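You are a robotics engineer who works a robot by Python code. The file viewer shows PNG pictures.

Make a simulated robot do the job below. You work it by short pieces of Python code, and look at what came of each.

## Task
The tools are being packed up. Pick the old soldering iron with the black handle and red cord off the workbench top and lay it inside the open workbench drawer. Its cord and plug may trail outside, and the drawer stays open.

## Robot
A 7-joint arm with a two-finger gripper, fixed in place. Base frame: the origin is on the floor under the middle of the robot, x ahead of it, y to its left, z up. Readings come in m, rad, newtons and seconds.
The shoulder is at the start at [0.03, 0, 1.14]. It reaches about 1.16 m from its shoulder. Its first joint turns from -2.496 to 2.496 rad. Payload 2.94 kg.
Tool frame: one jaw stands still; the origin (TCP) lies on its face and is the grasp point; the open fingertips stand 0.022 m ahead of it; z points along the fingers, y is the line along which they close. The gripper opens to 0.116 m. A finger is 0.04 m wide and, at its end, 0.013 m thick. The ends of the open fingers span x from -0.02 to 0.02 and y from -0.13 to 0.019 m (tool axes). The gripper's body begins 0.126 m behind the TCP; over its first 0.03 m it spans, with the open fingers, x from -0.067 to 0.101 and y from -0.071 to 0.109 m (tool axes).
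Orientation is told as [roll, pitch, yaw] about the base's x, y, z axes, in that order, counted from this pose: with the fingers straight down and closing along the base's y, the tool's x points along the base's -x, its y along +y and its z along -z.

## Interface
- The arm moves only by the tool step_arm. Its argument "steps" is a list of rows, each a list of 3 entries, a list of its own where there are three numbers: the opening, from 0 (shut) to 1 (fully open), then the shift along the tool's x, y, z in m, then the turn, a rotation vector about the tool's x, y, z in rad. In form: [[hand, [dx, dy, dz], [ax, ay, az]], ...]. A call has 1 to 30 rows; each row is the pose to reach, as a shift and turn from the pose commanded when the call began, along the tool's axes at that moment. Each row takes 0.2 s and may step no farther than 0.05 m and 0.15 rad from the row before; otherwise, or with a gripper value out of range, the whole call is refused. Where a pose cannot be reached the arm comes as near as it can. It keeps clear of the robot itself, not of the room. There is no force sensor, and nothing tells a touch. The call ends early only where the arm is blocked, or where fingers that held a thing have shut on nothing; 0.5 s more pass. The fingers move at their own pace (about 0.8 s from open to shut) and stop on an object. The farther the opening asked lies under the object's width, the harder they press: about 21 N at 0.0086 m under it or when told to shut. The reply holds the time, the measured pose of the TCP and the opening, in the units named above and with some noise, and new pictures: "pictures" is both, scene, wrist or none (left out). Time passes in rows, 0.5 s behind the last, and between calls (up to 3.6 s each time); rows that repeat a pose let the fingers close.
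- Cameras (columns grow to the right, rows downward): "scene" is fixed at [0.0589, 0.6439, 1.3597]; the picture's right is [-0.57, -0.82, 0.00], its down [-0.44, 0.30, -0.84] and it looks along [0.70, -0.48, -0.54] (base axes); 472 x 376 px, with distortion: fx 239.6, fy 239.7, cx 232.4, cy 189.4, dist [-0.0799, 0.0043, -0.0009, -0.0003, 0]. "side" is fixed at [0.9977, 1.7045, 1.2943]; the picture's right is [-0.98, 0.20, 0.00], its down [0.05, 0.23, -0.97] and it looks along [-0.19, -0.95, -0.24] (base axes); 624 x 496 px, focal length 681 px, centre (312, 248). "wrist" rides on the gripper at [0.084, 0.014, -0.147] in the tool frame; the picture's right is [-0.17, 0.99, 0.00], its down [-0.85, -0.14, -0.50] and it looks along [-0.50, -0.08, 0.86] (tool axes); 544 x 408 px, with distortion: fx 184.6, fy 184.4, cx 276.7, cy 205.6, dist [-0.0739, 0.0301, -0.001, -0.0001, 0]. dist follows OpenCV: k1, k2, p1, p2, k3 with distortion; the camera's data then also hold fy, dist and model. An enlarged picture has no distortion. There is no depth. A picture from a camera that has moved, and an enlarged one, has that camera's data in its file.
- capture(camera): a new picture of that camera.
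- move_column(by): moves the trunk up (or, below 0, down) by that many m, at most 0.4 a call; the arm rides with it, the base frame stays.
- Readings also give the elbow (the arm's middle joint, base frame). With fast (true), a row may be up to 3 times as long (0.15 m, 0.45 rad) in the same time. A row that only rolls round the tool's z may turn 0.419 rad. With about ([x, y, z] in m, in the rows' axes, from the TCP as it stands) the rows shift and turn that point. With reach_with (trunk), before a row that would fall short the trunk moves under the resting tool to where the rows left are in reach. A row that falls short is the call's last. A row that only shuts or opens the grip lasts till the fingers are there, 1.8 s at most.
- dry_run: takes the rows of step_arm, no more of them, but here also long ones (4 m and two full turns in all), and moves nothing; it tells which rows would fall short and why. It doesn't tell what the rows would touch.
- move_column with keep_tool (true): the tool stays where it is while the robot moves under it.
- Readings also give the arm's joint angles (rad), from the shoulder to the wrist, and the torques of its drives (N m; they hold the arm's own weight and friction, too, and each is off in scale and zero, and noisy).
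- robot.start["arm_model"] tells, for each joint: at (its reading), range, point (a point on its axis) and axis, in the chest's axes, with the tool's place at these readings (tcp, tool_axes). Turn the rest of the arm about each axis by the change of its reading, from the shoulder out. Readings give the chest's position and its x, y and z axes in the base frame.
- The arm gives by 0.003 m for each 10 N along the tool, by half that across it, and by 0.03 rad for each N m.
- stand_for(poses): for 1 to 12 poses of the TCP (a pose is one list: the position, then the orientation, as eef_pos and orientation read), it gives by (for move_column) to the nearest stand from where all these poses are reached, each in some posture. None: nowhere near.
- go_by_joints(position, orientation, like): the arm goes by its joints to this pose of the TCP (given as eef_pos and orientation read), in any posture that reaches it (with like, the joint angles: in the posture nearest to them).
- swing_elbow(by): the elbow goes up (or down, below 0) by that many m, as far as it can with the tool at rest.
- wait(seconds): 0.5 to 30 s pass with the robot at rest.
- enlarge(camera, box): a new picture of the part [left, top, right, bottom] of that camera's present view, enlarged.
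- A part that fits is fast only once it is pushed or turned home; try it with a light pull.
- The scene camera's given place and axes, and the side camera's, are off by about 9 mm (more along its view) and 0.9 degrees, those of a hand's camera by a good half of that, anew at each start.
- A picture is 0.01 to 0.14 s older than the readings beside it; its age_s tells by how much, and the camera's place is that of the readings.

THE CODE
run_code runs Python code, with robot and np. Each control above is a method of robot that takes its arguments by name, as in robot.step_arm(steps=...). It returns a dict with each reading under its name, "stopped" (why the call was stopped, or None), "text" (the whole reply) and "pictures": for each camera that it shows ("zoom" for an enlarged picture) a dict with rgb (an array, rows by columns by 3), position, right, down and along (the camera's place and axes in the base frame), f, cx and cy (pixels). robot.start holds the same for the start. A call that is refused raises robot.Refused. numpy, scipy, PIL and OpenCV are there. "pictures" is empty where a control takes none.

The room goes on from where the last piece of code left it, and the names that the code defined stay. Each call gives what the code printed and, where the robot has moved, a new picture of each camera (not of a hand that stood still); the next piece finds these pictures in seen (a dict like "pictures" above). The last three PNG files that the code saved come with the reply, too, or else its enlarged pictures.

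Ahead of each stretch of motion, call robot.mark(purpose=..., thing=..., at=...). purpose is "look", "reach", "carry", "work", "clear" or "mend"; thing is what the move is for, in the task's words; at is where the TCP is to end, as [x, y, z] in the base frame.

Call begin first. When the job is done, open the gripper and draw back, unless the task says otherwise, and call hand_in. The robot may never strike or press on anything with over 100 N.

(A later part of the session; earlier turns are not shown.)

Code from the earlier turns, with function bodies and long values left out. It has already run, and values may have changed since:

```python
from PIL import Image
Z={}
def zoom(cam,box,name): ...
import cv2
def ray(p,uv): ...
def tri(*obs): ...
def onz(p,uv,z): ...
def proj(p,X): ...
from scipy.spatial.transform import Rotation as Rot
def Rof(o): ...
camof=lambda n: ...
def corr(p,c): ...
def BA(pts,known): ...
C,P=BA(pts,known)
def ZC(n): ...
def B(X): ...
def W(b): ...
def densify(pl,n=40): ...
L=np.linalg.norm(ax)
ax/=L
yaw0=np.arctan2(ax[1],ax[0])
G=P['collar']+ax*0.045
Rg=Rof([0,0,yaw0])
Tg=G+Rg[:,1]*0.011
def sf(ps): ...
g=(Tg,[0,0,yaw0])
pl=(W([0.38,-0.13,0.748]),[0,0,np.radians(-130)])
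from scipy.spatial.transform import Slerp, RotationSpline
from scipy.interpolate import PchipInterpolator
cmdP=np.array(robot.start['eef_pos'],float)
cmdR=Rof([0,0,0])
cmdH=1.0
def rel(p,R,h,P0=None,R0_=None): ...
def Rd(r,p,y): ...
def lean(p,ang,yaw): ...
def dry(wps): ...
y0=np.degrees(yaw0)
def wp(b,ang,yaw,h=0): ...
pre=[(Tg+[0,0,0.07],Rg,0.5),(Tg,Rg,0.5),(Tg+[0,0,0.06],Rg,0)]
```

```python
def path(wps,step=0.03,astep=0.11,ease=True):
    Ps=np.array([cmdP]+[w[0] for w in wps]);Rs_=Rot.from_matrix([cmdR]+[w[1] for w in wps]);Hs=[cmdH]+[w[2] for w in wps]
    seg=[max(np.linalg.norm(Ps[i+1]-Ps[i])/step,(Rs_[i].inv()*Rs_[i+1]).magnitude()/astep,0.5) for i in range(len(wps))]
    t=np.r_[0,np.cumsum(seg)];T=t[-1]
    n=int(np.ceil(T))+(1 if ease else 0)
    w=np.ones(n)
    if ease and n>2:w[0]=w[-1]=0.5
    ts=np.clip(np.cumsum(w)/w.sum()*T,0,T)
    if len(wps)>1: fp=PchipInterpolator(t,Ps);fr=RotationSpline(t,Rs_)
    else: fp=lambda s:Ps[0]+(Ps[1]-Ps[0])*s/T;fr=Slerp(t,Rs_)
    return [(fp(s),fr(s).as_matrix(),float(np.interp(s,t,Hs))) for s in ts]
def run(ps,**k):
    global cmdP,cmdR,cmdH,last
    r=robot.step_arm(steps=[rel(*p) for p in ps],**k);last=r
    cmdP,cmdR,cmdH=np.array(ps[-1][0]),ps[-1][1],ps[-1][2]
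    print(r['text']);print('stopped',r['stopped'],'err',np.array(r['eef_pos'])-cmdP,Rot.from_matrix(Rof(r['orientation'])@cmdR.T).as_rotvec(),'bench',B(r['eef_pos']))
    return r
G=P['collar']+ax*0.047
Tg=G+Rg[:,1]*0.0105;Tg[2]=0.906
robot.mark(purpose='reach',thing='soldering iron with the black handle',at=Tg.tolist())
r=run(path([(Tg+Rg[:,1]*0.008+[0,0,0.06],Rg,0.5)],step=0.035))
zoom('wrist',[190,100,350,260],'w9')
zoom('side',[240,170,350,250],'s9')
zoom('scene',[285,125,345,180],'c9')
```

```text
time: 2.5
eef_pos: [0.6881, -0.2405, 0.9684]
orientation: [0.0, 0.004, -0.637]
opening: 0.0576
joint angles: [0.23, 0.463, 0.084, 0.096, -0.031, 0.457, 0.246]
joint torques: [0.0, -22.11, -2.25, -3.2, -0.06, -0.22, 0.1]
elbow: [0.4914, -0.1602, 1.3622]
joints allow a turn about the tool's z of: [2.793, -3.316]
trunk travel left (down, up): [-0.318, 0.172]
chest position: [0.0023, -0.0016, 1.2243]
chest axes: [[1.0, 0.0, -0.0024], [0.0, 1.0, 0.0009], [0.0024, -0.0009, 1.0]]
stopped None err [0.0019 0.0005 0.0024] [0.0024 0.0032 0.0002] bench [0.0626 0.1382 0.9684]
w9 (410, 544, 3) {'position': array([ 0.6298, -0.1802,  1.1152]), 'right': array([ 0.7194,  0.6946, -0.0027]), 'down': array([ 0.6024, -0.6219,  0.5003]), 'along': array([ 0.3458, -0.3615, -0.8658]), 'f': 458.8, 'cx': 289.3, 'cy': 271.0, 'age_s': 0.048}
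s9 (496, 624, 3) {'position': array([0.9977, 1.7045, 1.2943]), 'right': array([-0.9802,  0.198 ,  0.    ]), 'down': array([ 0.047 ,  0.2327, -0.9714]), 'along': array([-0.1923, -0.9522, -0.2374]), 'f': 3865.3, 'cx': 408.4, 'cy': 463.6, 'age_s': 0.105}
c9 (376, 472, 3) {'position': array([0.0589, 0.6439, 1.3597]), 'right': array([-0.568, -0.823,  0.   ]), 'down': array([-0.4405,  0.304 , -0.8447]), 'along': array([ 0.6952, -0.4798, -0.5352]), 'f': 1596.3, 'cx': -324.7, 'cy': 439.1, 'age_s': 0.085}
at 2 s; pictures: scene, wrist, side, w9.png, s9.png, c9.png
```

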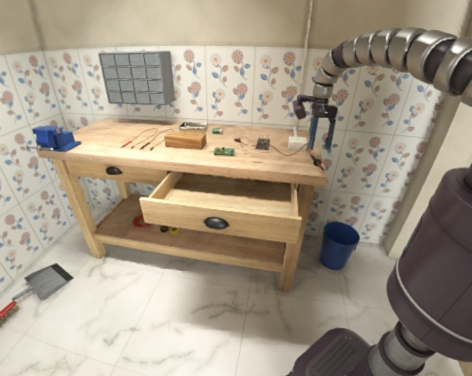

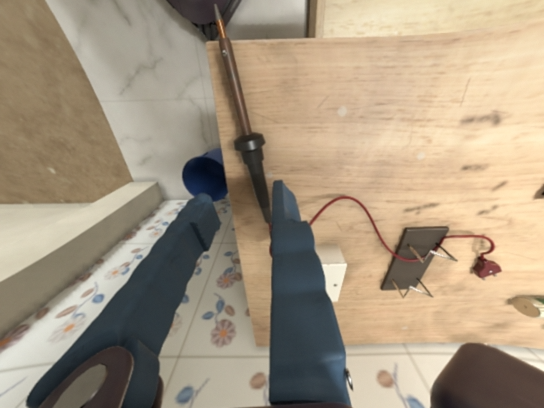

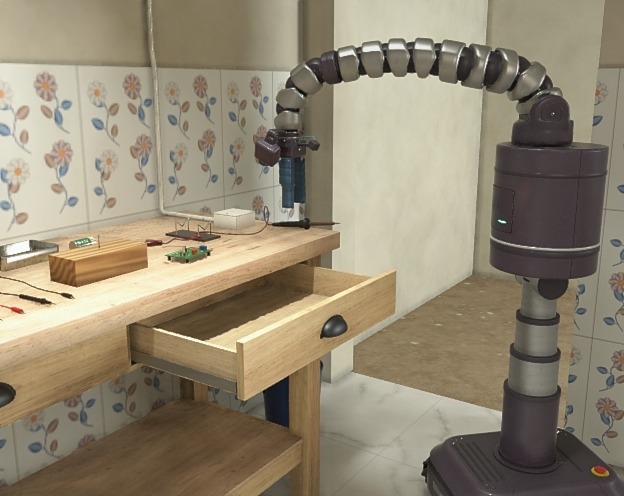

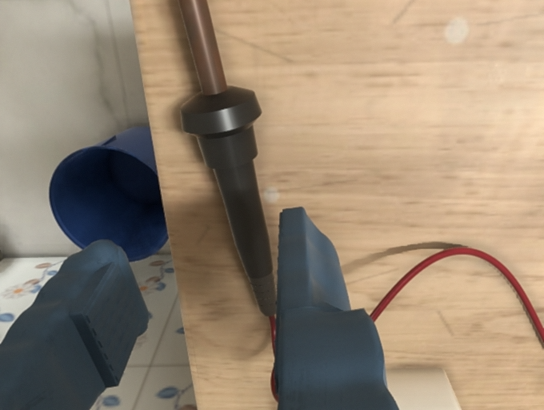

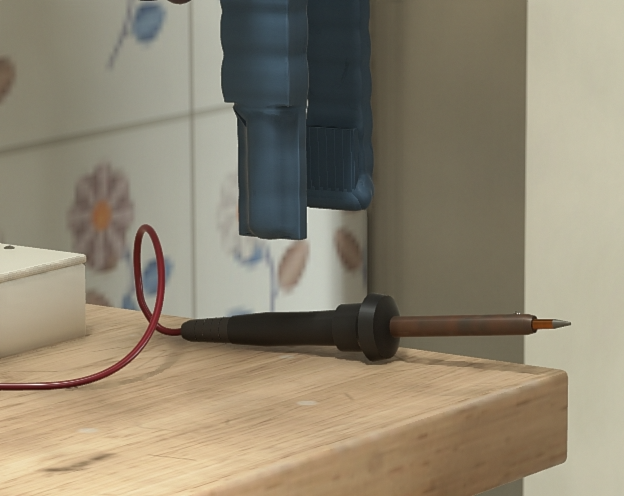

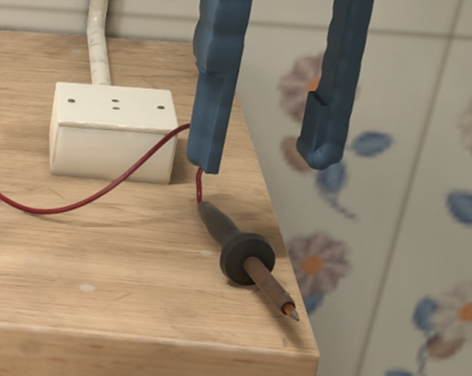

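```python
print('collar',proj(ZC('w9'),P['collar']),'tail',proj(ZC('w9'),P['tail']),'spot',proj(ZC('w9'),[0.6907,-0.1347,0.8802]))
print(tri((ZC('w9'),(221,112)),(ZC('s9'),(379,327)),(ZC('c9'),(247,258))),P['collar'])
print(tri((ZC('w9'),(270,314)),(ZC('s9'),(182,331)),(ZC('c9'),(202,205))),P['tail'])
Pn=np.array(last['eef_pos']);Rn=Rof(last['orientation'])
for t in ([0.018,0,0.022],[0.018,0.01,0.022],[-0.018,0.01,0.022]):
    X=Pn+Rn@t;print(t,proj(ZC('s9'),X),proj(ZC('c9'),X),proj(ZC('w9'),X))
X=tri((ZC('w9'),(281,209)),(ZC('s9'),(307,238)),(ZC('c9'),(218,173)));print(X,Rn.T@(X[0]-Pn))
print('handle in tool',Rn.T@(G-Pn))
```

```text
collar [219.5526 111.9612] tail [270.1746 309.6868] spot [453.7487  31.6546]
(array([ 0.6373, -0.2274,  0.8982]), [0.0007, 0.0007, 0.0002]) [ 0.6375 -0.228   0.8979]
(array([ 0.7309, -0.2979,  0.886 ]), [0.001, 0.0009, 0.0004]) [ 0.7292 -0.2954  0.8876]
[0.018, 0, 0.022] [307.0495 236.4696] [219.4394 172.8401] [274.1782 209.7995]
[0.018, 0.01, 0.022] [298.2244 239.5821] [204.4623 172.5161] [300.5018 205.5519]
[-0.018, 0.01, 0.022] [236.0183 234.7218] [191.6634 152.59  ] [314.1908 286.2524]
(array([ 0.6743, -0.2281,  0.9463]), [0.0009, 0.0005, 0.0007]) [0.0184 0.0018 0.0222]
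handle in tool [ 0.001 -0.02   0.075]
at 2 s; pictures: none, as the robot has not moved
```

```python
Tg2=Tg+np.array([-0.001,0,-0.002])
ps=path([(Tg2+Rg[:,1]*0.004+[0,0,0.018],Rg,0.42),(Tg2,Rg,0.36)],step=0.022)
ps+=[(Tg2,Rg,0.2),(Tg2,Rg,0.0)]
r=run(ps)
zoom('wrist',[190,100,350,260],'w10')
zoom('side',[240,170,350,250],'s10')
zoom('scene',[285,125,345,180],'c10')
```

```text
time: 5.8
eef_pos: [0.6813, -0.2473, 0.9058]
orientation: [-0.002, 0.005, -0.636]
opening: 0.0162
joint angles: [0.239, 0.492, 0.086, 0.099, -0.017, 0.421, 0.23]
joint torques: [0.89, -21.96, -1.55, -4.38, -0.06, -0.24, 0.09]
elbow: [0.4938, -0.1667, 1.3216]
joints allow a turn about the tool's z of: [2.793, -3.316]
trunk travel left (down, up): [-0.318, 0.172]
chest position: [0.0024, -0.0017, 1.2242]
chest axes: [[1.0, 0.0, -0.0025], [0.0, 1.0, 0.001], [0.0025, -0.001, 1.0]]
stopped None err [0.0009 0.0001 0.0018] [0.0014 0.0052 0.0013] bench [0.053  0.1383 0.9058]
w10 (410, 544, 3) {'position': array([ 0.6236, -0.1863,  1.0536]), 'right': array([ 0.7179,  0.6962, -0.0026]), 'down': array([ 0.6039, -0.6209,  0.4997]), 'along': array([ 0.3462, -0.3603, -0.8662]), 'f': 458.8, 'cx': 289.3, 'cy': 271.0, 'age_s': 0.024}
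s10 (496, 624, 3) {'position': array([0.9977, 1.7045, 1.2943]), 'right': array([-0.9802,  0.198 ,  0.    ]), 'down': array([ 0.047 ,  0.2327, -0.9714]), 'along': array([-0.1923, -0.9522, -0.2374]), 'f': 3865.3, 'cx': 408.4, 'cy': 463.6, 'age_s': 0.082}
c10 (376, 472, 3) {'position': array([0.0589, 0.6439, 1.3597]), 'right': array([-0.568, -0.823,  0.   ]), 'down': array([-0.4405,  0.304 , -0.8447]), 'along': array([ 0.6952, -0.4798, -0.5352]), 'f': 1596.3, 'cx': -324.7, 'cy': 439.1, 'age_s': 0.061}
at 6 s; pictures: scene, wrist, side, w10.png, s10.png, c10.png
```

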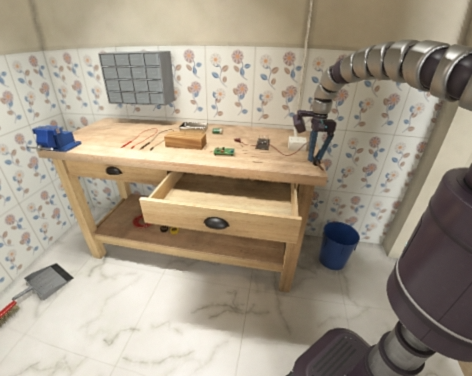

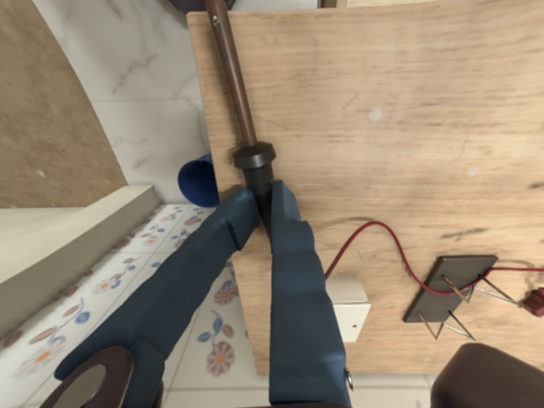

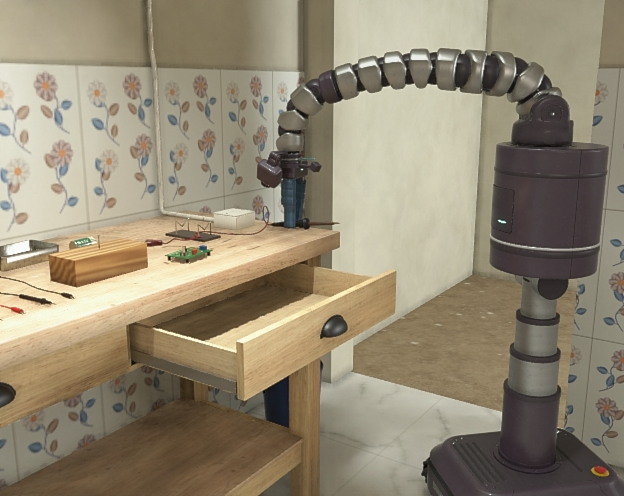

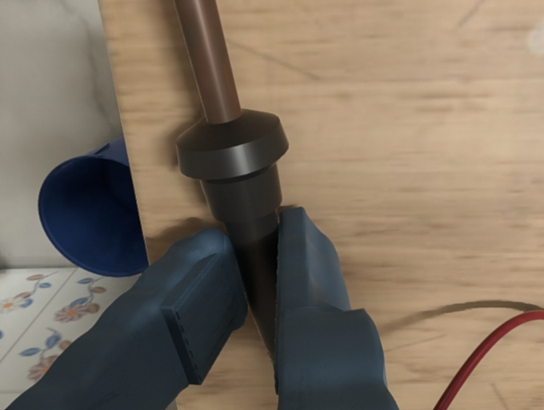

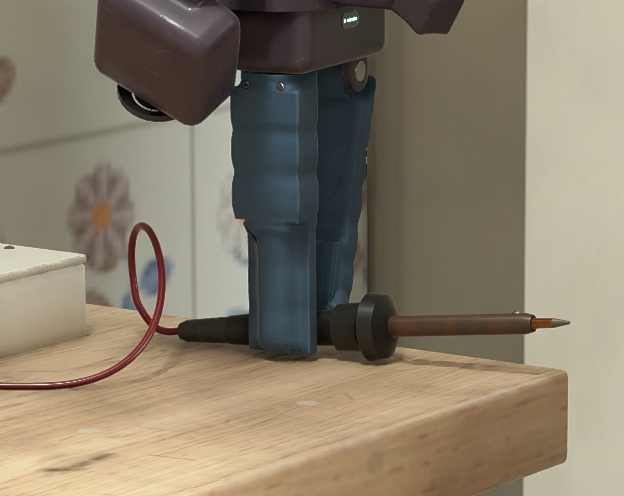

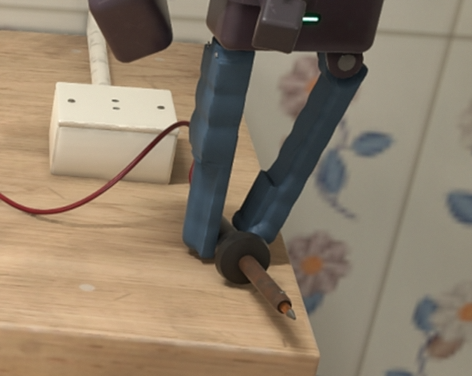

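```python
zoom('wrist',[225,165,305,245],'w11')
zoom('side',[278,208,314,234],'s11')
zoom('scene',[304,150,326,170],'c11')
Pn=np.array(last['eef_pos']);Rn=Rof(last['orientation'])
print('G in tool',Rn.T@(G-Pn))
from PIL import ImageDraw
for n in ('w11','s11','c11'):
    im=Image.fromarray(Z[n]['rgb']);im=Image.fromarray((255*(np.array(im)/255.)**0.6).astype('uint8'));d=ImageDraw.Draw(im)
    for z,c in [(0,'red'),(0.006,'orange'),(0.012,'yellow'),(0.018,'lime')]:
        q=proj(ZC(n),Pn+Rn@[0.018,-0.018,z]);d.ellipse([q[0]-2,q[1]-2,q[0]+2,q[1]+2],fill=c)
    im.save(n+'.png')
```

```text
w11 (410, 544, 3) {'position': array([ 0.6236, -0.1863,  1.0536]), 'right': array([ 0.7179,  0.6962, -0.0026]), 'down': array([ 0.6039, -0.6209,  0.4997]), 'along': array([ 0.3462, -0.3603, -0.8662]), 'f': 935.7, 'cx': 331.9, 'cy': 207.6, 'age_s': 0.024}
s11 (496, 624, 3) {'position': array([0.9977, 1.7045, 1.2943]), 'right': array([-0.9802,  0.198 ,  0.    ]), 'down': array([ 0.047 ,  0.2327, -0.9714]), 'along': array([-0.1923, -0.9522, -0.2374]), 'f': 10902.0, 'cx': 568.0, 'cy': 680.0, 'age_s': 0.082}
c11 (376, 472, 3) {'position': array([0.0589, 0.6439, 1.3597]), 'right': array([-0.568, -0.823,  0.   ]), 'down': array([-0.4405,  0.304 , -0.8447]), 'along': array([ 0.6952, -0.4798, -0.5352]), 'f': 3106.1, 'cx': -847.1, 'cy': 573.3, 'age_s': 0.061}
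G in tool [-0.0002 -0.0105  0.0124]
at 6 s; pictures: w11.png, s11.png, c11.png
```

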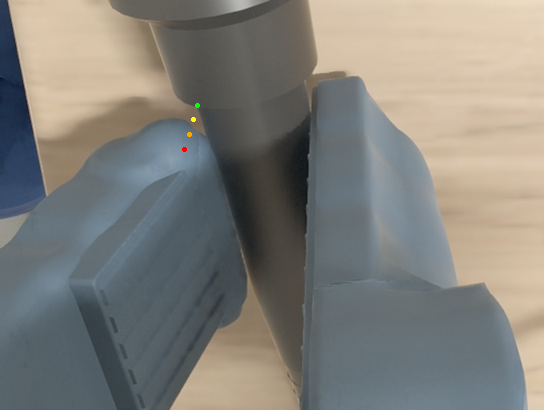

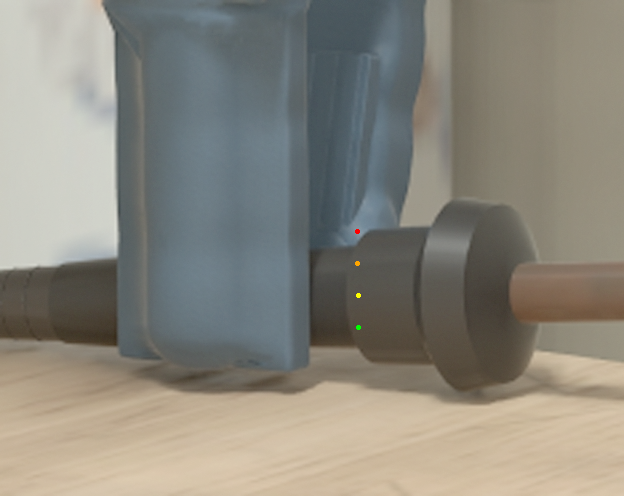

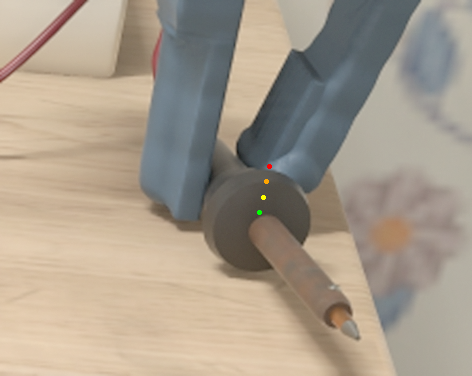

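```python
def ontool(p,uv,Pn,Rn,x=0.016):
    o,d=ray(p,uv);o=Rn.T@(o-Pn);d=Rn.T@d;return o+d*(x-o[0])/d[0]
def rect(n,Pn,Rn,x=0.016,yr=(-0.10,0.03),zr=(-0.06,0.035),s=5000):
    p=ZC(n);ys=np.arange(yr[0],yr[1],1/s);zs=np.arange(zr[0],zr[1],1/s)
    Y,Zz=np.meshgrid(ys,zs);X=Pn+np.stack([np.full_like(Y,x),Y,Zz],-1)@Rn.T-p['position']
    mx=p['cx']+p['f']*(X@p['right'])/(X@p['along']);my=p['cy']+p['f']*(X@p['down'])/(X@p['along'])
    im=cv2.remap((255*(p['rgb']/255.)**0.7).astype('uint8'),mx.astype('f4'),my.astype('f4'),cv2.INTER_CUBIC)
    im=Image.fromarray(im);d=ImageDraw.Draw(im)
    for y in np.arange(yr[0],yr[1],0.01):
        for z in np.arange(zr[0],zr[1],0.01):
            a,b=(y-yr[0])*s,(z-zr[0])*s;d.ellipse([a-1,b-1,a+1,b+1],fill='yellow' if abs(z)>1e-6 and abs(y)>1e-6 else 'red')
    return im
rect('c9',np.array([0.6881,-0.2405,0.9684]),Rof([0,0.004,-0.637])).save('r9.png')
rect('c11',Pn,Rn).save('r11.png')
print('pivot',ontool(ZC('c10'),(346,62),Pn,Rn,0.022))
```

```text
pivot [ 0.022  -0.0554 -0.12  ]
at 6 s; pictures: r9.png, r11.png
```

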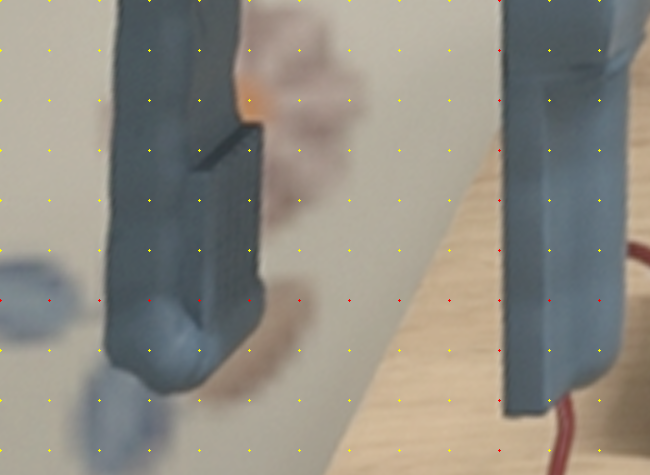

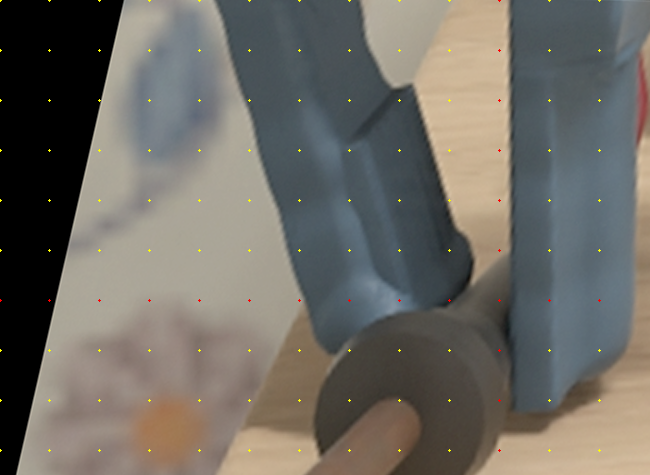

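```python
robot.mark(purpose='carry',thing='soldering iron with the black handle',at=W([0.37,-0.12,0.75]).tolist())
b0=B(cmdP)
r=run(path([(cmdP+[0,0,0.018],Rg,0),wp((b0[0]+0.02,b0[1],0.95),3,y0)],step=0.02))
zoom('wrist',[190,100,350,260],'w12')
zoom('side',[240,170,350,250],'s12')
Image.fromarray((Z['w12']['rgb']//2+Z['w10']['rgb']//2)).save('blend.png')
```

```text
time: 7.1
eef_pos: [0.6937, -0.234, 0.953]
orientation: [0.013, -0.044, -0.634]
opening: 0.0162
joint angles: [0.227, 0.45, 0.08, 0.133, -0.037, 0.403, 0.265]
joint torques: [0.69, -23.62, -1.43, -5.18, 0.07, -0.37, 0.09]
elbow: [0.4891, -0.157, 1.3626]
joints allow a turn about the tool's z of: [2.793, -3.491]
trunk travel left (down, up): [-0.318, 0.172]
chest position: [0.0024, -0.0016, 1.2242]
chest axes: [[1.0, 0.0, -0.0025], [0.0, 1.0, 0.0009], [0.0025, -0.0009, 1.0]]
stopped None err [-0.0009 -0.0007  0.003 ] [0.0016 0.0063 0.0035] bench [0.0711 0.1376 0.953 ]
w12 (410, 544, 3) {'position': array([ 0.6289, -0.1708,  1.0958]), 'right': array([0.7182, 0.6957, 0.0179]), 'down': array([ 0.5794, -0.6119,  0.5384]), 'along': array([ 0.3856, -0.3763, -0.8425]), 'f': 458.8, 'cx': 289.3, 'cy': 271.0, 'age_s': 0.041}
s12 (496, 624, 3) {'position': array([0.9977, 1.7045, 1.2943]), 'right': array([-0.9802,  0.198 ,  0.    ]), 'down': array([ 0.047 ,  0.2327, -0.9714]), 'along': array([-0.1923, -0.9522, -0.2374]), 'f': 3865.3, 'cx': 408.4, 'cy': 463.6, 'age_s': 0.065}
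at 7 s; pictures: scene, wrist, side, w12.png, s12.png, blend.png
```

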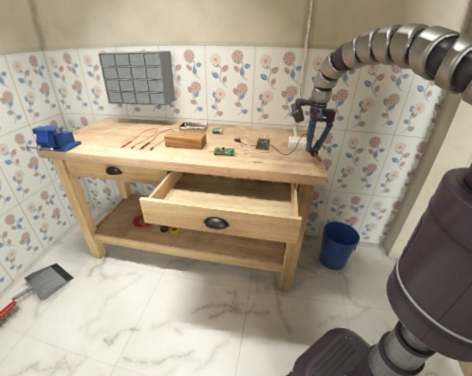

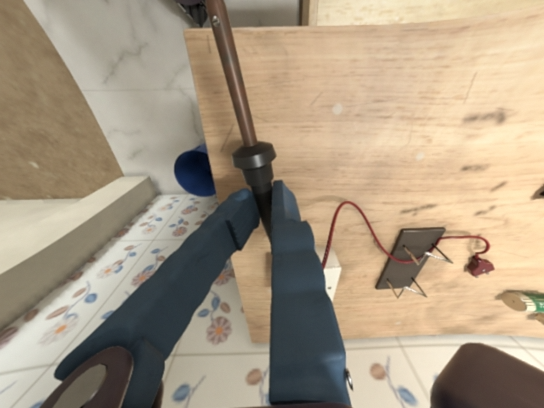

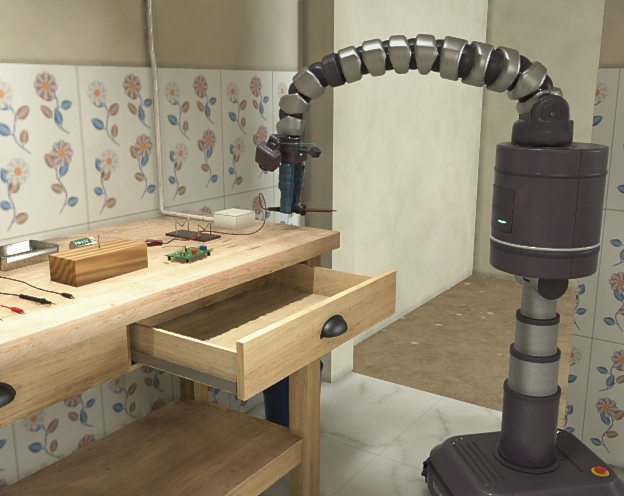

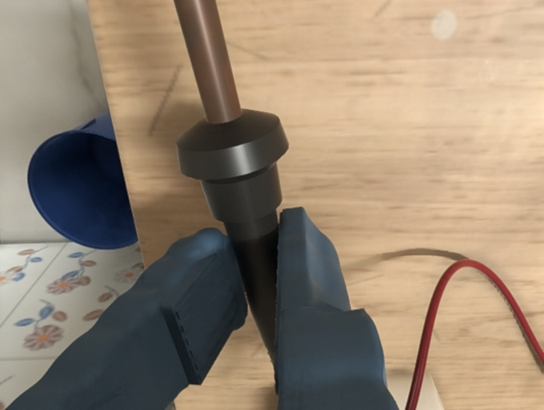

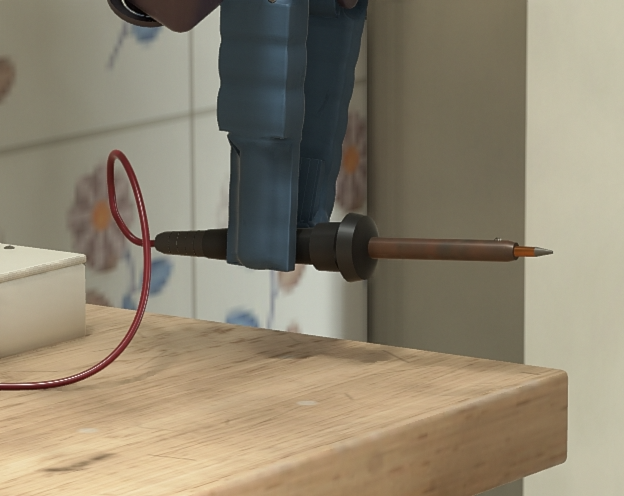

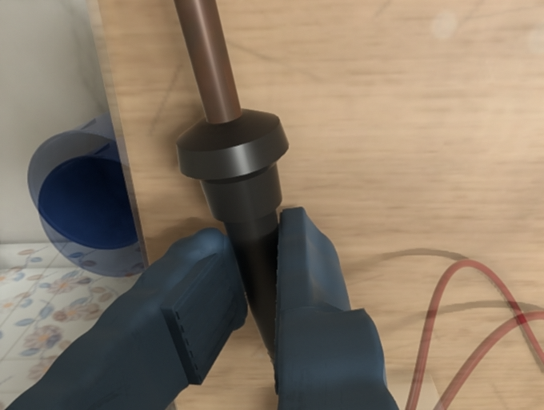

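```python
ps=path([wp((0.16,0.16,1.09),28,-36),wp((0.31,0.19,1.22),60,-34)],step=0.028,astep=0.09)
d=robot.dry_run(steps=[rel(*p) for p in ps]);print(len(ps),d['text'])
if 'short' not in d['text'] or 'no row' in d['text']:
    r=run(ps)
    zoom('side',[110,70,330,270],'s13')
    zoom('scene',[220,50,330,165],'c13')
    zoom('side',[140,195,240,255],'s14')
```

```text
15 every row is in reach
time: 10.7
eef_pos: [0.9002, -0.1013, 1.2215]
orientation: [0.673, -0.879, -0.918]
opening: 0.0162
joint angles: [0.115, 0.3, 0.0, 0.298, -0.007, 0.0, 0.485]
joint torques: [-0.05, -24.79, 3.83, -9.03, -0.15, -2.35, 0.07]
elbow: [0.4432, -0.0471, 1.4871]
joints allow a turn about the tool's z of: [3.84, -4.887]
trunk travel left (down, up): [-0.318, 0.172]
chest position: [0.0029, -0.0003, 1.2237]
chest axes: [[1.0, -0.0001, -0.0024], [0.0001, 1.0, 0.0004], [0.0024, -0.0004, 1.0]]
stopped None err [0.0004 0.001  0.0015] [ 0.0001 -0.0014  0.0016] bench [0.311  0.1896 1.2215]
s13 (496, 624, 3) {'position': array([0.9977, 1.7045, 1.2943]), 'right': array([-0.9802,  0.198 ,  0.    ]), 'down': array([ 0.047 ,  0.2327, -0.9714]), 'along': array([-0.1923, -0.9522, -0.2374]), 'f': 1689.8, 'cx': 540.2, 'cy': 441.4, 'age_s': 0.098}
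c13 (376, 472, 3) {'position': array([0.0589, 0.6439, 1.3597]), 'right': array([-0.568, -0.823,  0.   ]), 'down': array([-0.4405,  0.304 , -0.8447]), 'along': array([ 0.6952, -0.4798, -0.5352]), 'f': 746.2, 'cx': 97.1, 'cy': 452.2, 'age_s': 0.078}
s14 (496, 624, 3) {'position': array([0.9977, 1.7045, 1.2943]), 'right': array([-0.9802,  0.198 ,  0.    ]), 'down': array([ 0.047 ,  0.2327, -0.9714]), 'along': array([-0.1923, -0.9522, -0.2374]), 'f': 4251.8, 'cx': 1073.3, 'cy': 391.5, 'age_s': 0.098}
at 11 s; pictures: scene, wrist, side, s13.png, c13.png, s14.png
```

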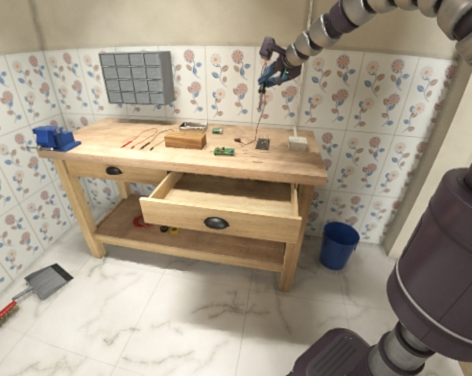

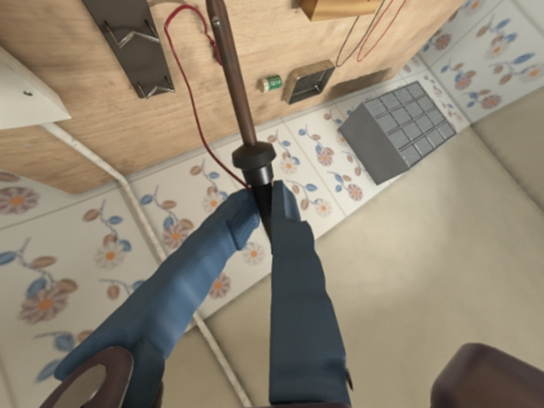

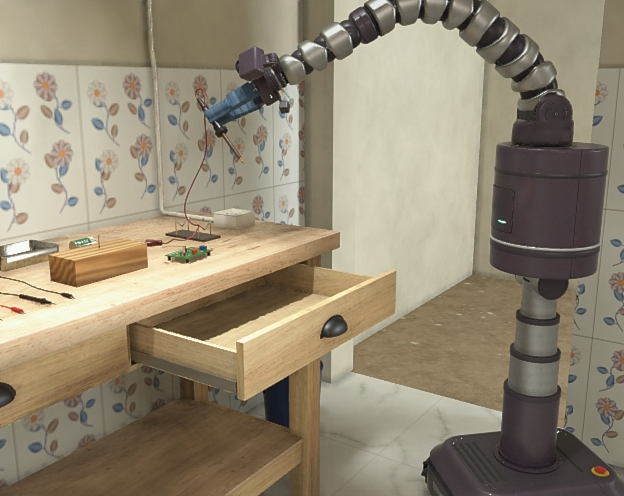

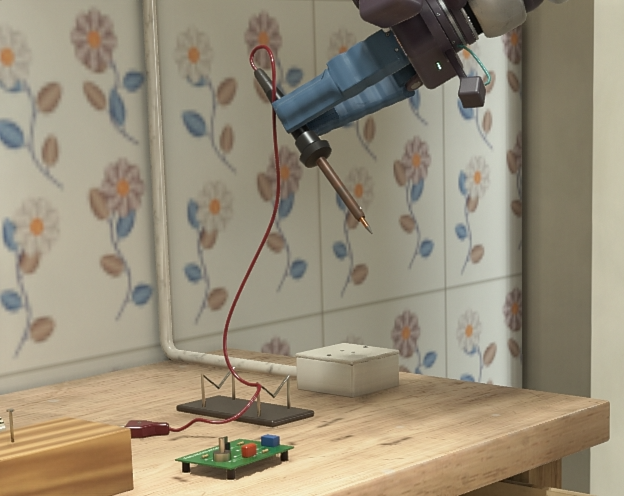

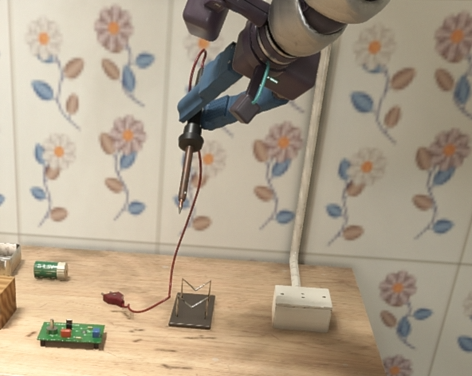

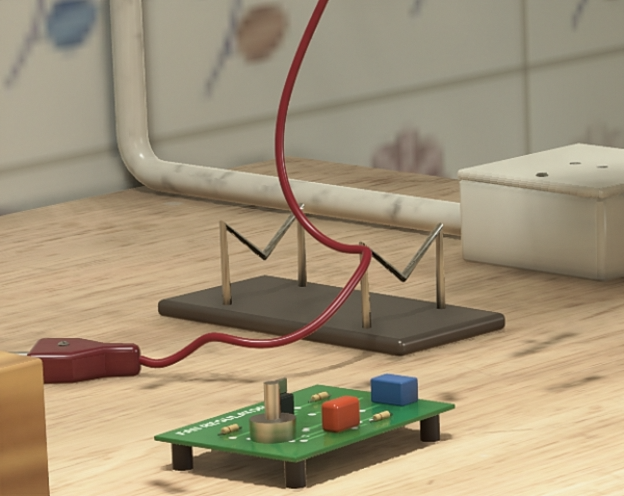

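```python
tail_t=Rn.T@(np.array([0.7315,-0.296,0.8865])-Pn);tip_t=Rn.T@(P['tip']-Pn);col_t=Rn.T@(P['collar']-Pn)
print(tail_t,col_t,tip_t)
plug=W([0.42,0.29,0.888])
Rp=Rd(0,0,-135)@Rot.from_rotvec([-np.radians(9),0,0]).as_matrix()
ps=path([wp((0.37,0.06,1.22),56,-55),wp((0.39,-0.07,1.12),36,-95),wp((0.39,-0.11,0.98),14,-127),(W([0.39,-0.112,0.87]),Rp,0)],step=0.03,astep=0.11)
for p,R,h in ps[::2]:print(B(p),'tail',B(p+R@tail_t),round(np.linalg.norm(p+R@tail_t-plug),3),'tip',B(p+R@tip_t))
d=robot.dry_run(steps=[rel(*p) for p in ps]);print(len(ps),d['text'])
print(max((Rot.from_matrix(a[1].T@b[1])).magnitude() for a,b in zip(ps[:-1],ps[1:])))
d=robot.dry_run(steps=[rel(*p) for p in ps[1::2]]+[rel(W([0.39,-0.112,z]),Rp,0) for z in (0.87,0.84,0.81,0.78,0.745)]);print(len(ps[1::2]),d['text'])
```

```text
[-0.0694 -0.0093  0.019 ] [ 0.0466 -0.0105  0.0082] [ 0.156  -0.01   -0.0022]
[0.3178 0.1752 1.22  ] tail [0.3125 0.2368 1.258 ] 0.389 tip [0.326  0.0744 1.1007]
[0.3462 0.1187 1.22  ] tail [0.3342 0.1844 1.2481] 0.385 tip [0.3723 0.0033 1.1177]
[0.3668 0.0699 1.22  ] tail [0.3488 0.1382 1.2369] 0.387 tip [ 0.4091 -0.0568  1.1387]
[0.3779 0.0292 1.2139] tail [0.3543 0.0977 1.2182] 0.388 tip [ 0.435  -0.105   1.1574]
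[ 0.3847 -0.0094  1.1913] tail [0.3549 0.0562 1.1826] 0.382 tip [ 0.4564 -0.1451  1.1614]
[ 0.3883 -0.0428  1.1589] tail [0.3515 0.0162 1.1381] 0.377 tip [ 0.4758 -0.1724  1.155 ]
[ 0.3899 -0.0676  1.1242] tail [ 0.3453 -0.0192  1.0937] 0.379 tip [ 0.4945 -0.1824  1.1425]
[ 0.3903 -0.0852  1.0882] tail [ 0.3379 -0.0508  1.0517] 0.387 tip [ 0.5126 -0.1767  1.1217]
[ 0.3902 -0.0999  1.045 ] tail [ 0.3313 -0.0805  1.0073] 0.399 tip [ 0.5274 -0.1643  1.0835]
[ 0.39   -0.1088  0.9969] tail [ 0.3266 -0.1019  0.9624] 0.41 tip [ 0.5374 -0.149   1.0302]
[ 0.39   -0.1111  0.9448] tail [ 0.3234 -0.1115  0.9161] 0.414 tip [ 0.5431 -0.1354  0.9652]
[ 0.39   -0.112   0.8856] tail [ 0.321  -0.1169  0.8637] 0.419 tip [ 0.5457 -0.1252  0.8901]
24 every row is in reach
0.1232686494132969
12 would fall short: row 17 (row 17: joint 2 at its end (1 is at the shoulder); short by 0.036 m and 0.0 rad; the last pose is in reach with the trunk moved by -0.05 m; with reach_with the robot looks for a place from which the rows are in reach)
at 11 s; pictures: scene, wrist, side
```

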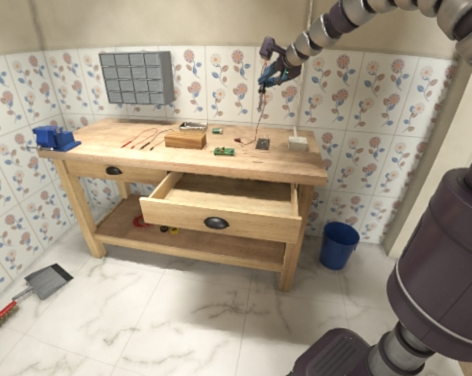

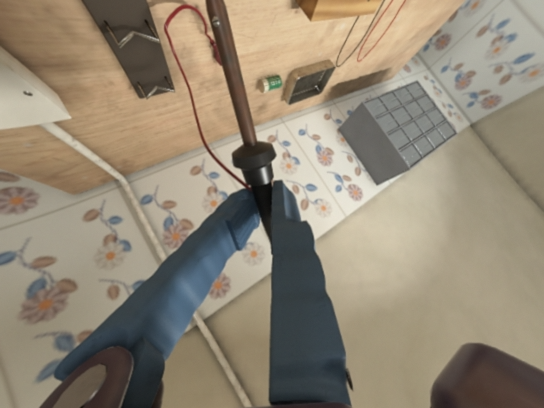

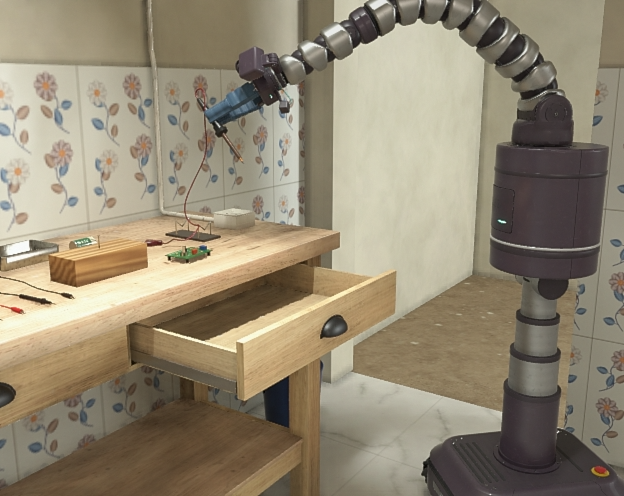

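```python
ps=path([wp((0.37,0.05,1.23),57,-55),wp((0.385,-0.085,1.13),37,-95),wp((0.385,-0.112,0.99),14,-127),(W([0.385,-0.112,0.88]),Rp,0)],step=0.032,astep=0.115)
d=robot.dry_run(steps=[rel(*p) for p in ps]);print(len(ps),d['text'])
if d['text'].startswith('every row'):
    robot.mark(purpose='carry',thing='soldering iron with the black handle',at=W([0.385,-0.112,0.75]).tolist())
    r=run(ps)
    zoom('side',[130,170,410,380],'s15')
    zoom('scene',[190,100,320,220],'c15')
    Z['w15']=robot.capture(camera='wrist')['pictures']['wrist']
    Image.fromarray(Z['w15']['rgb']).resize((1088,816),Image.LANCZOS).save('w15.png')
```

```text
23 every row is in reach
time: 16.0
eef_pos: [0.7374, 0.1665, 0.8819]
orientation: [0.155, 0.002, -2.36]
opening: 0.0162
joint angles: [0.037, 0.545, -0.229, 0.042, -0.18, 0.429, 2.824]
joint torques: [-0.28, -23.17, -1.87, -5.93, -0.39, -0.34, 0.12]
elbow: [0.5087, 0.1162, 1.2721]
joints allow a turn about the tool's z of: [0.175, -5.76]
trunk travel left (down, up): [-0.318, 0.172]
chest position: [0.0033, 0.0008, 1.2237]
chest axes: [[1.0, -0.0001, -0.0025], [0.0001, 1.0, -0.0007], [0.0025, 0.0007, 1.0]]
stopped None err [-0.002   0.0021  0.0019] [ 0.0029  0.0001 -0.0038] bench [ 0.385  -0.1149  0.8819]
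s15 (496, 624, 3) {'position': array([0.9977, 1.7045, 1.2943]), 'right': array([-0.9802,  0.198 ,  0.    ]), 'down': array([ 0.047 ,  0.2327, -0.9714]), 'along': array([-0.1923, -0.9522, -0.2374]), 'f': 1518.5, 'cx': 405.6, 'cy': 187.8, 'age_s': 0.098}
c15 (376, 472, 3) {'position': array([0.0589, 0.6439, 1.3597]), 'right': array([-0.568, -0.823,  0.   ]), 'down': array([-0.4405,  0.304 , -0.8447]), 'along': array([ 0.6952, -0.4798, -0.5352]), 'f': 737.2, 'cx': 164.1, 'cy': 280.9, 'age_s': 0.078}
at 16 s; pictures: scene, wrist, side, s15.png, c15.png, w15.png
```

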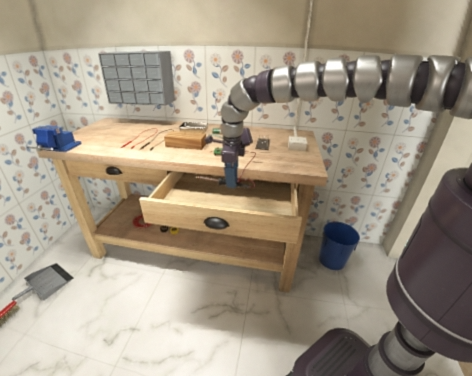

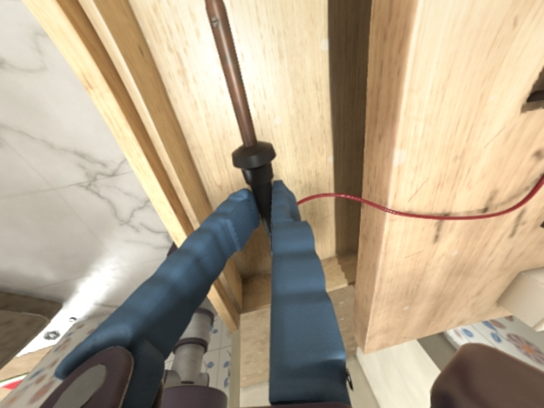

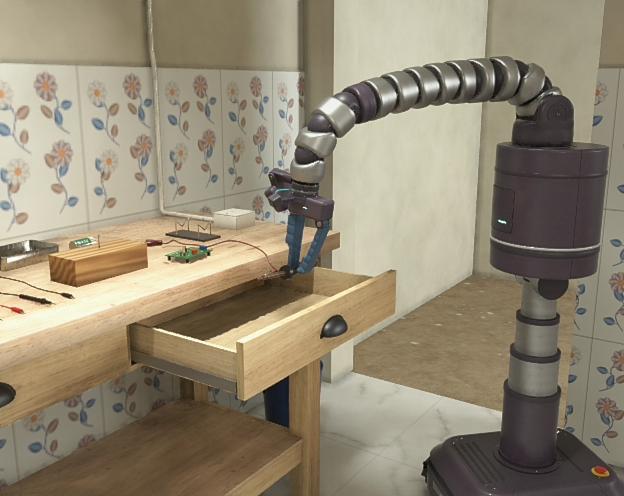

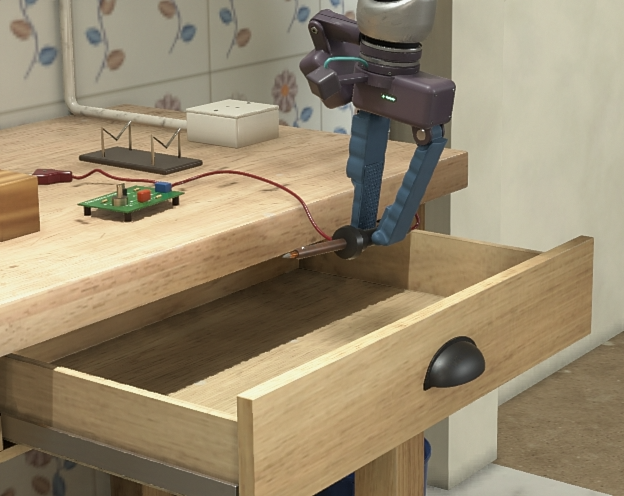

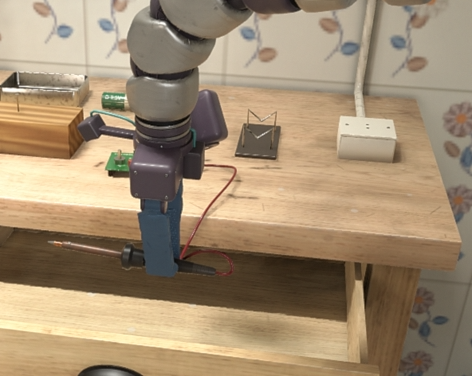

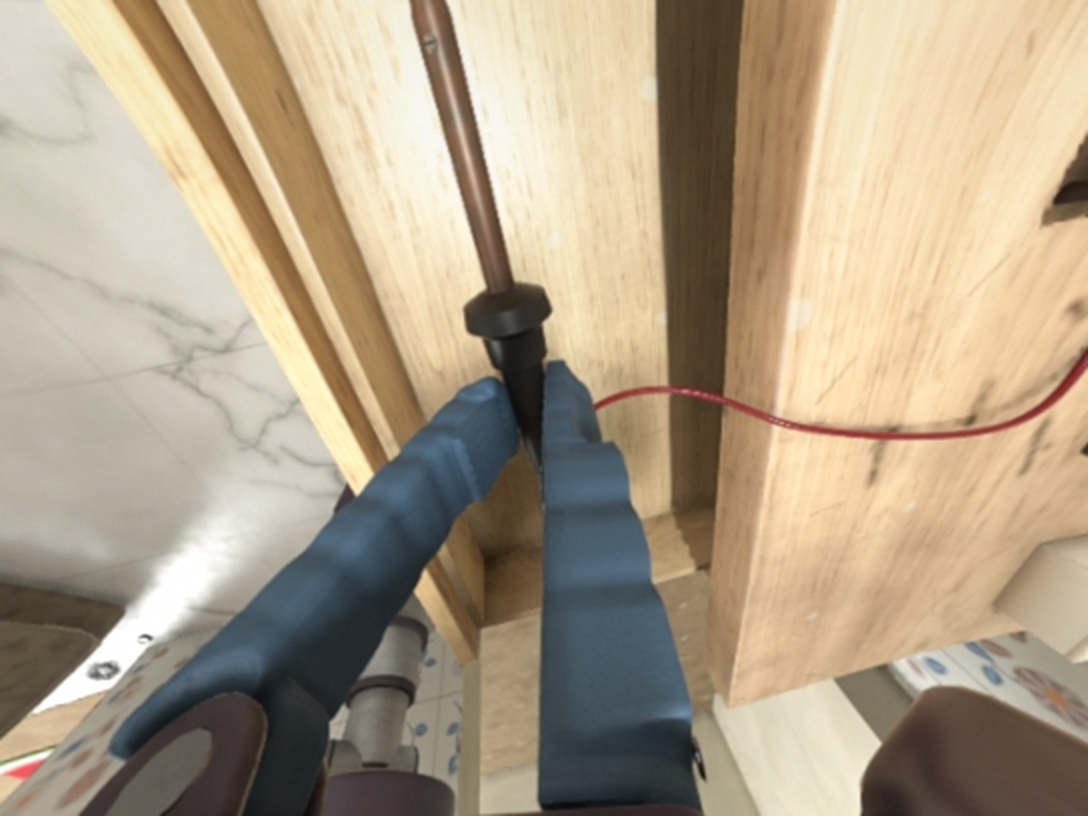

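```python
for a in [tri((ZC('w15'),(242,280)),(ZC('w3'),(271,105))),tri((ZC('w15'),(336.5,256.5)),(ZC('s6'),(155,289)))]:print(B(a[0]),a[1])
for z in (0.715,0.72,0.725,0.73):print(z,[B(onz(ZC('w15'),np.array(q)/2,z)) for q in [(258,0),(330,175),(400,350)]])
zoom('wrist',[240,20,380,180],'w16')
zoom('scene',[200,185,260,215],'c16')
zoom('side',[250,160,350,290],'s16')
```

```text
[ 0.153  -0.2065  0.7466] [0.0009, 0.0009]
[0.1191 0.0171 0.7189] [0.0003, 0.0003]
0.715 [array([ 0.5924, -0.2159,  0.715 ]), array([ 0.5117, -0.2166,  0.715 ]), array([ 0.384 , -0.2155,  0.715 ])]
0.72 [array([ 0.5903, -0.2144,  0.72  ]), array([ 0.511 , -0.2151,  0.72  ]), array([ 0.3852, -0.2139,  0.72  ])]
0.725 [array([ 0.5883, -0.2128,  0.725 ]), array([ 0.5103, -0.2135,  0.725 ]), array([ 0.3867, -0.2124,  0.725 ])]
0.73 [array([ 0.5863, -0.2112,  0.73  ]), array([ 0.5096, -0.2119,  0.73  ]), array([ 0.388 , -0.2107,  0.73  ])]
w16 (410, 544, 3) {'position': array([0.7906, 0.231 , 1.0294]), 'right': array([ 0.5668, -0.8095,  0.1531]), 'down': array([-0.7609, -0.4432,  0.4739]), 'along': array([-0.3158, -0.3851, -0.8672]), 'f': 449.6, 'cx': 187.3, 'cy': 472.2, 'age_s': 0.041}
c16 (376, 472, 3) {'position': array([0.0589, 0.6439, 1.3597]), 'right': array([-0.568, -0.823,  0.   ]), 'down': array([-0.4405,  0.304 , -0.8447]), 'along': array([ 0.6952, -0.4798, -0.5352]), 'f': 1881.0, 'cx': 254.8, 'cy': 104.7, 'age_s': 0.078}
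s16 (496, 624, 3) {'position': array([0.9977, 1.7045, 1.2943]), 'right': array([-0.9802,  0.198 ,  0.    ]), 'down': array([ 0.047 ,  0.2327, -0.9714]), 'along': array([-0.1923, -0.9522, -0.2374]), 'f': 2599.7, 'cx': 357.8, 'cy': 335.8, 'age_s': 0.098}
at 16 s; pictures: w16.png, c16.png, s16.png
```

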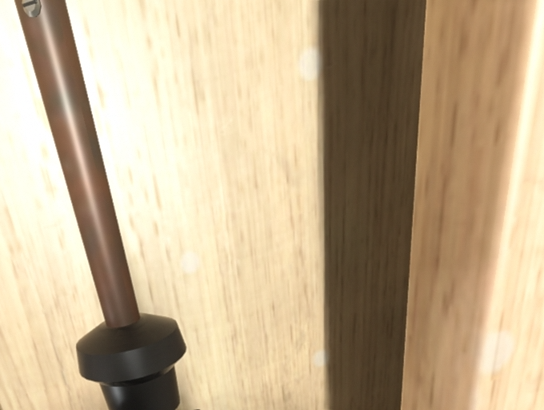

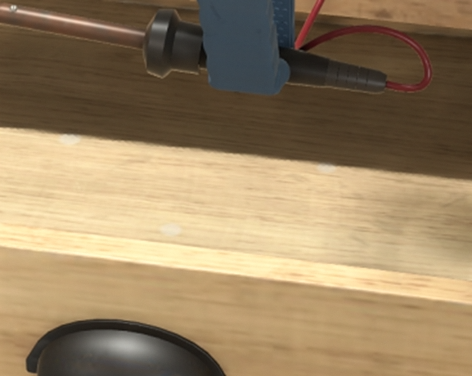

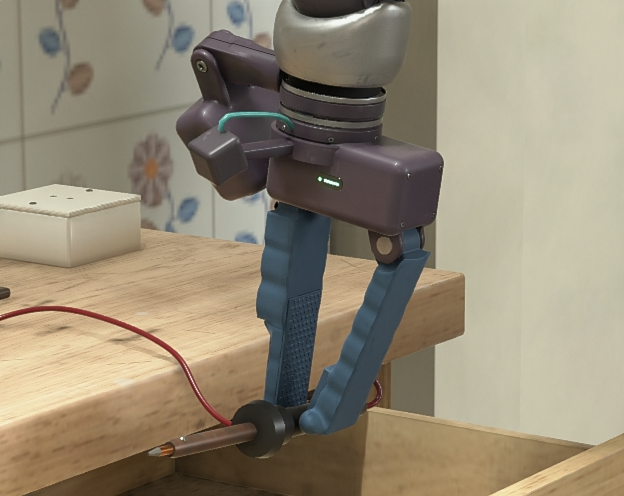

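```python
for a,b in [((309,64),(69,139)),((191,262),(171,230)),((321,358),(326,168))]:
    X,e=tri((ZC('w16'),a),(ZC('c16'),b));print(B(X),e,proj(ZC('w3'),X))
print(B(tri((ZC('w16'),(191,262)),(ZC('c16'),(171,230)),(ZC('w3'),(291,279)))[0]))
Pq=np.array(last['eef_pos']);Rq=Rof(last['orientation'])
print('collar',B(Pq+Rq@col_t),'tail',B(Pq+Rq@tail_t),'tip',B(Pq+Rq@tip_t))
print(B(tri((ZC('w16'),(132,352)),(ZC('c16'),(160,44)),(ZC('s16'),(260,429)))[0]))
for t in [(0,0.109,-0.126),(0,0.109,-0.156),(0,-0.071,-0.126),(0,-0.071,-0.1),(0,-0.055,0.015)]:print(t,B(Pq+Rq@np.array(t))-[0,0,0.135])
```

```text
[0.5248 0.0055 0.7232] [0.0015, 0.0015] [277.1257 327.0314]
[ 0.4423 -0.0732  0.7214] [0.0014, 0.0014] [288.2174 278.3789]
[0.3642 0.0074 0.7223] [0.0013, 0.0013] [229.7192 288.2997]
[ 0.4428 -0.0747  0.7244]
collar [ 0.4317 -0.1238  0.8723] tail [ 0.3157 -0.1214  0.8616] tip [ 0.5411 -0.1246  0.8829]
[ 0.4337 -0.1215  0.8748]
(0, 0.109, -0.126) [ 0.3845 -0.0267  0.8882]
(0, 0.109, -0.156) [ 0.3844 -0.0313  0.9179]
(0, -0.071, -0.126) [ 0.3851 -0.2045  0.8604]
(0, -0.071, -0.1) [ 0.3851 -0.2005  0.8347]
(0, -0.055, 0.015) [ 0.3852 -0.167   0.7236]
at 16 s; pictures: none, as the robot has not moved
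```

```python
r=robot.move_column(by=-0.115);last=r;print(r['text'],B(r['eef_pos']))
cmdP=cmdP+[0,0,-0.115]
zoom('side',[130,170,410,380],'s17')
zoom('scene',[190,120,300,225],'c17')
zoom('wrist',[190,40,380,230],'w17')
```

```text
time: 17.9
eef_pos: [0.7381, 0.1667, 0.7682]
orientation: [0.153, 0.002, -2.36]
opening: 0.0162
joint angles: [0.047, 0.546, -0.236, 0.037, -0.182, 0.436, 2.822]
joint torques: [-0.01, -22.73, -2.76, -8.24, -0.38, 0.22, 0.23]
elbow: [0.5071, 0.1158, 1.1555]
trunk travel left (down, up): [-0.203, 0.287]
chest position: [0.0032, 0.0001, 1.1069]
chest axes: [[1.0, 0.0, -0.0026], [0.0, 1.0, -0.0006], [0.0026, 0.0006, 1.0]] [ 0.3857 -0.1146  0.7682]
s17 (496, 624, 3) {'position': array([0.9977, 1.7045, 1.2943]), 'right': array([-0.9802,  0.198 ,  0.    ]), 'down': array([ 0.047 ,  0.2327, -0.9714]), 'along': array([-0.1923, -0.9522, -0.2374]), 'f': 1518.5, 'cx': 405.6, 'cy': 187.8, 'age_s': 0.052}
c17 (376, 472, 3) {'position': array([0.0589, 0.6439, 1.3597]), 'right': array([-0.568, -0.823,  0.   ]), 'down': array([-0.4405,  0.304 , -0.8447]), 'along': array([ 0.6952, -0.4798, -0.5352]), 'f': 849.2, 'cx': 190.4, 'cy': 248.9, 'age_s': 0.098}
w17 (410, 544, 3) {'position': array([0.7903, 0.23  , 0.9156]), 'right': array([ 0.5689, -0.8081,  0.1524]), 'down': array([-0.76  , -0.446 ,  0.4726]), 'along': array([-0.314 , -0.3847, -0.868 ]), 'f': 381.4, 'cx': 253.8, 'cy': 357.7, 'age_s': 0.027}
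at 18 s; pictures: scene, wrist, side, s17.png, c17.png, w17.png
```

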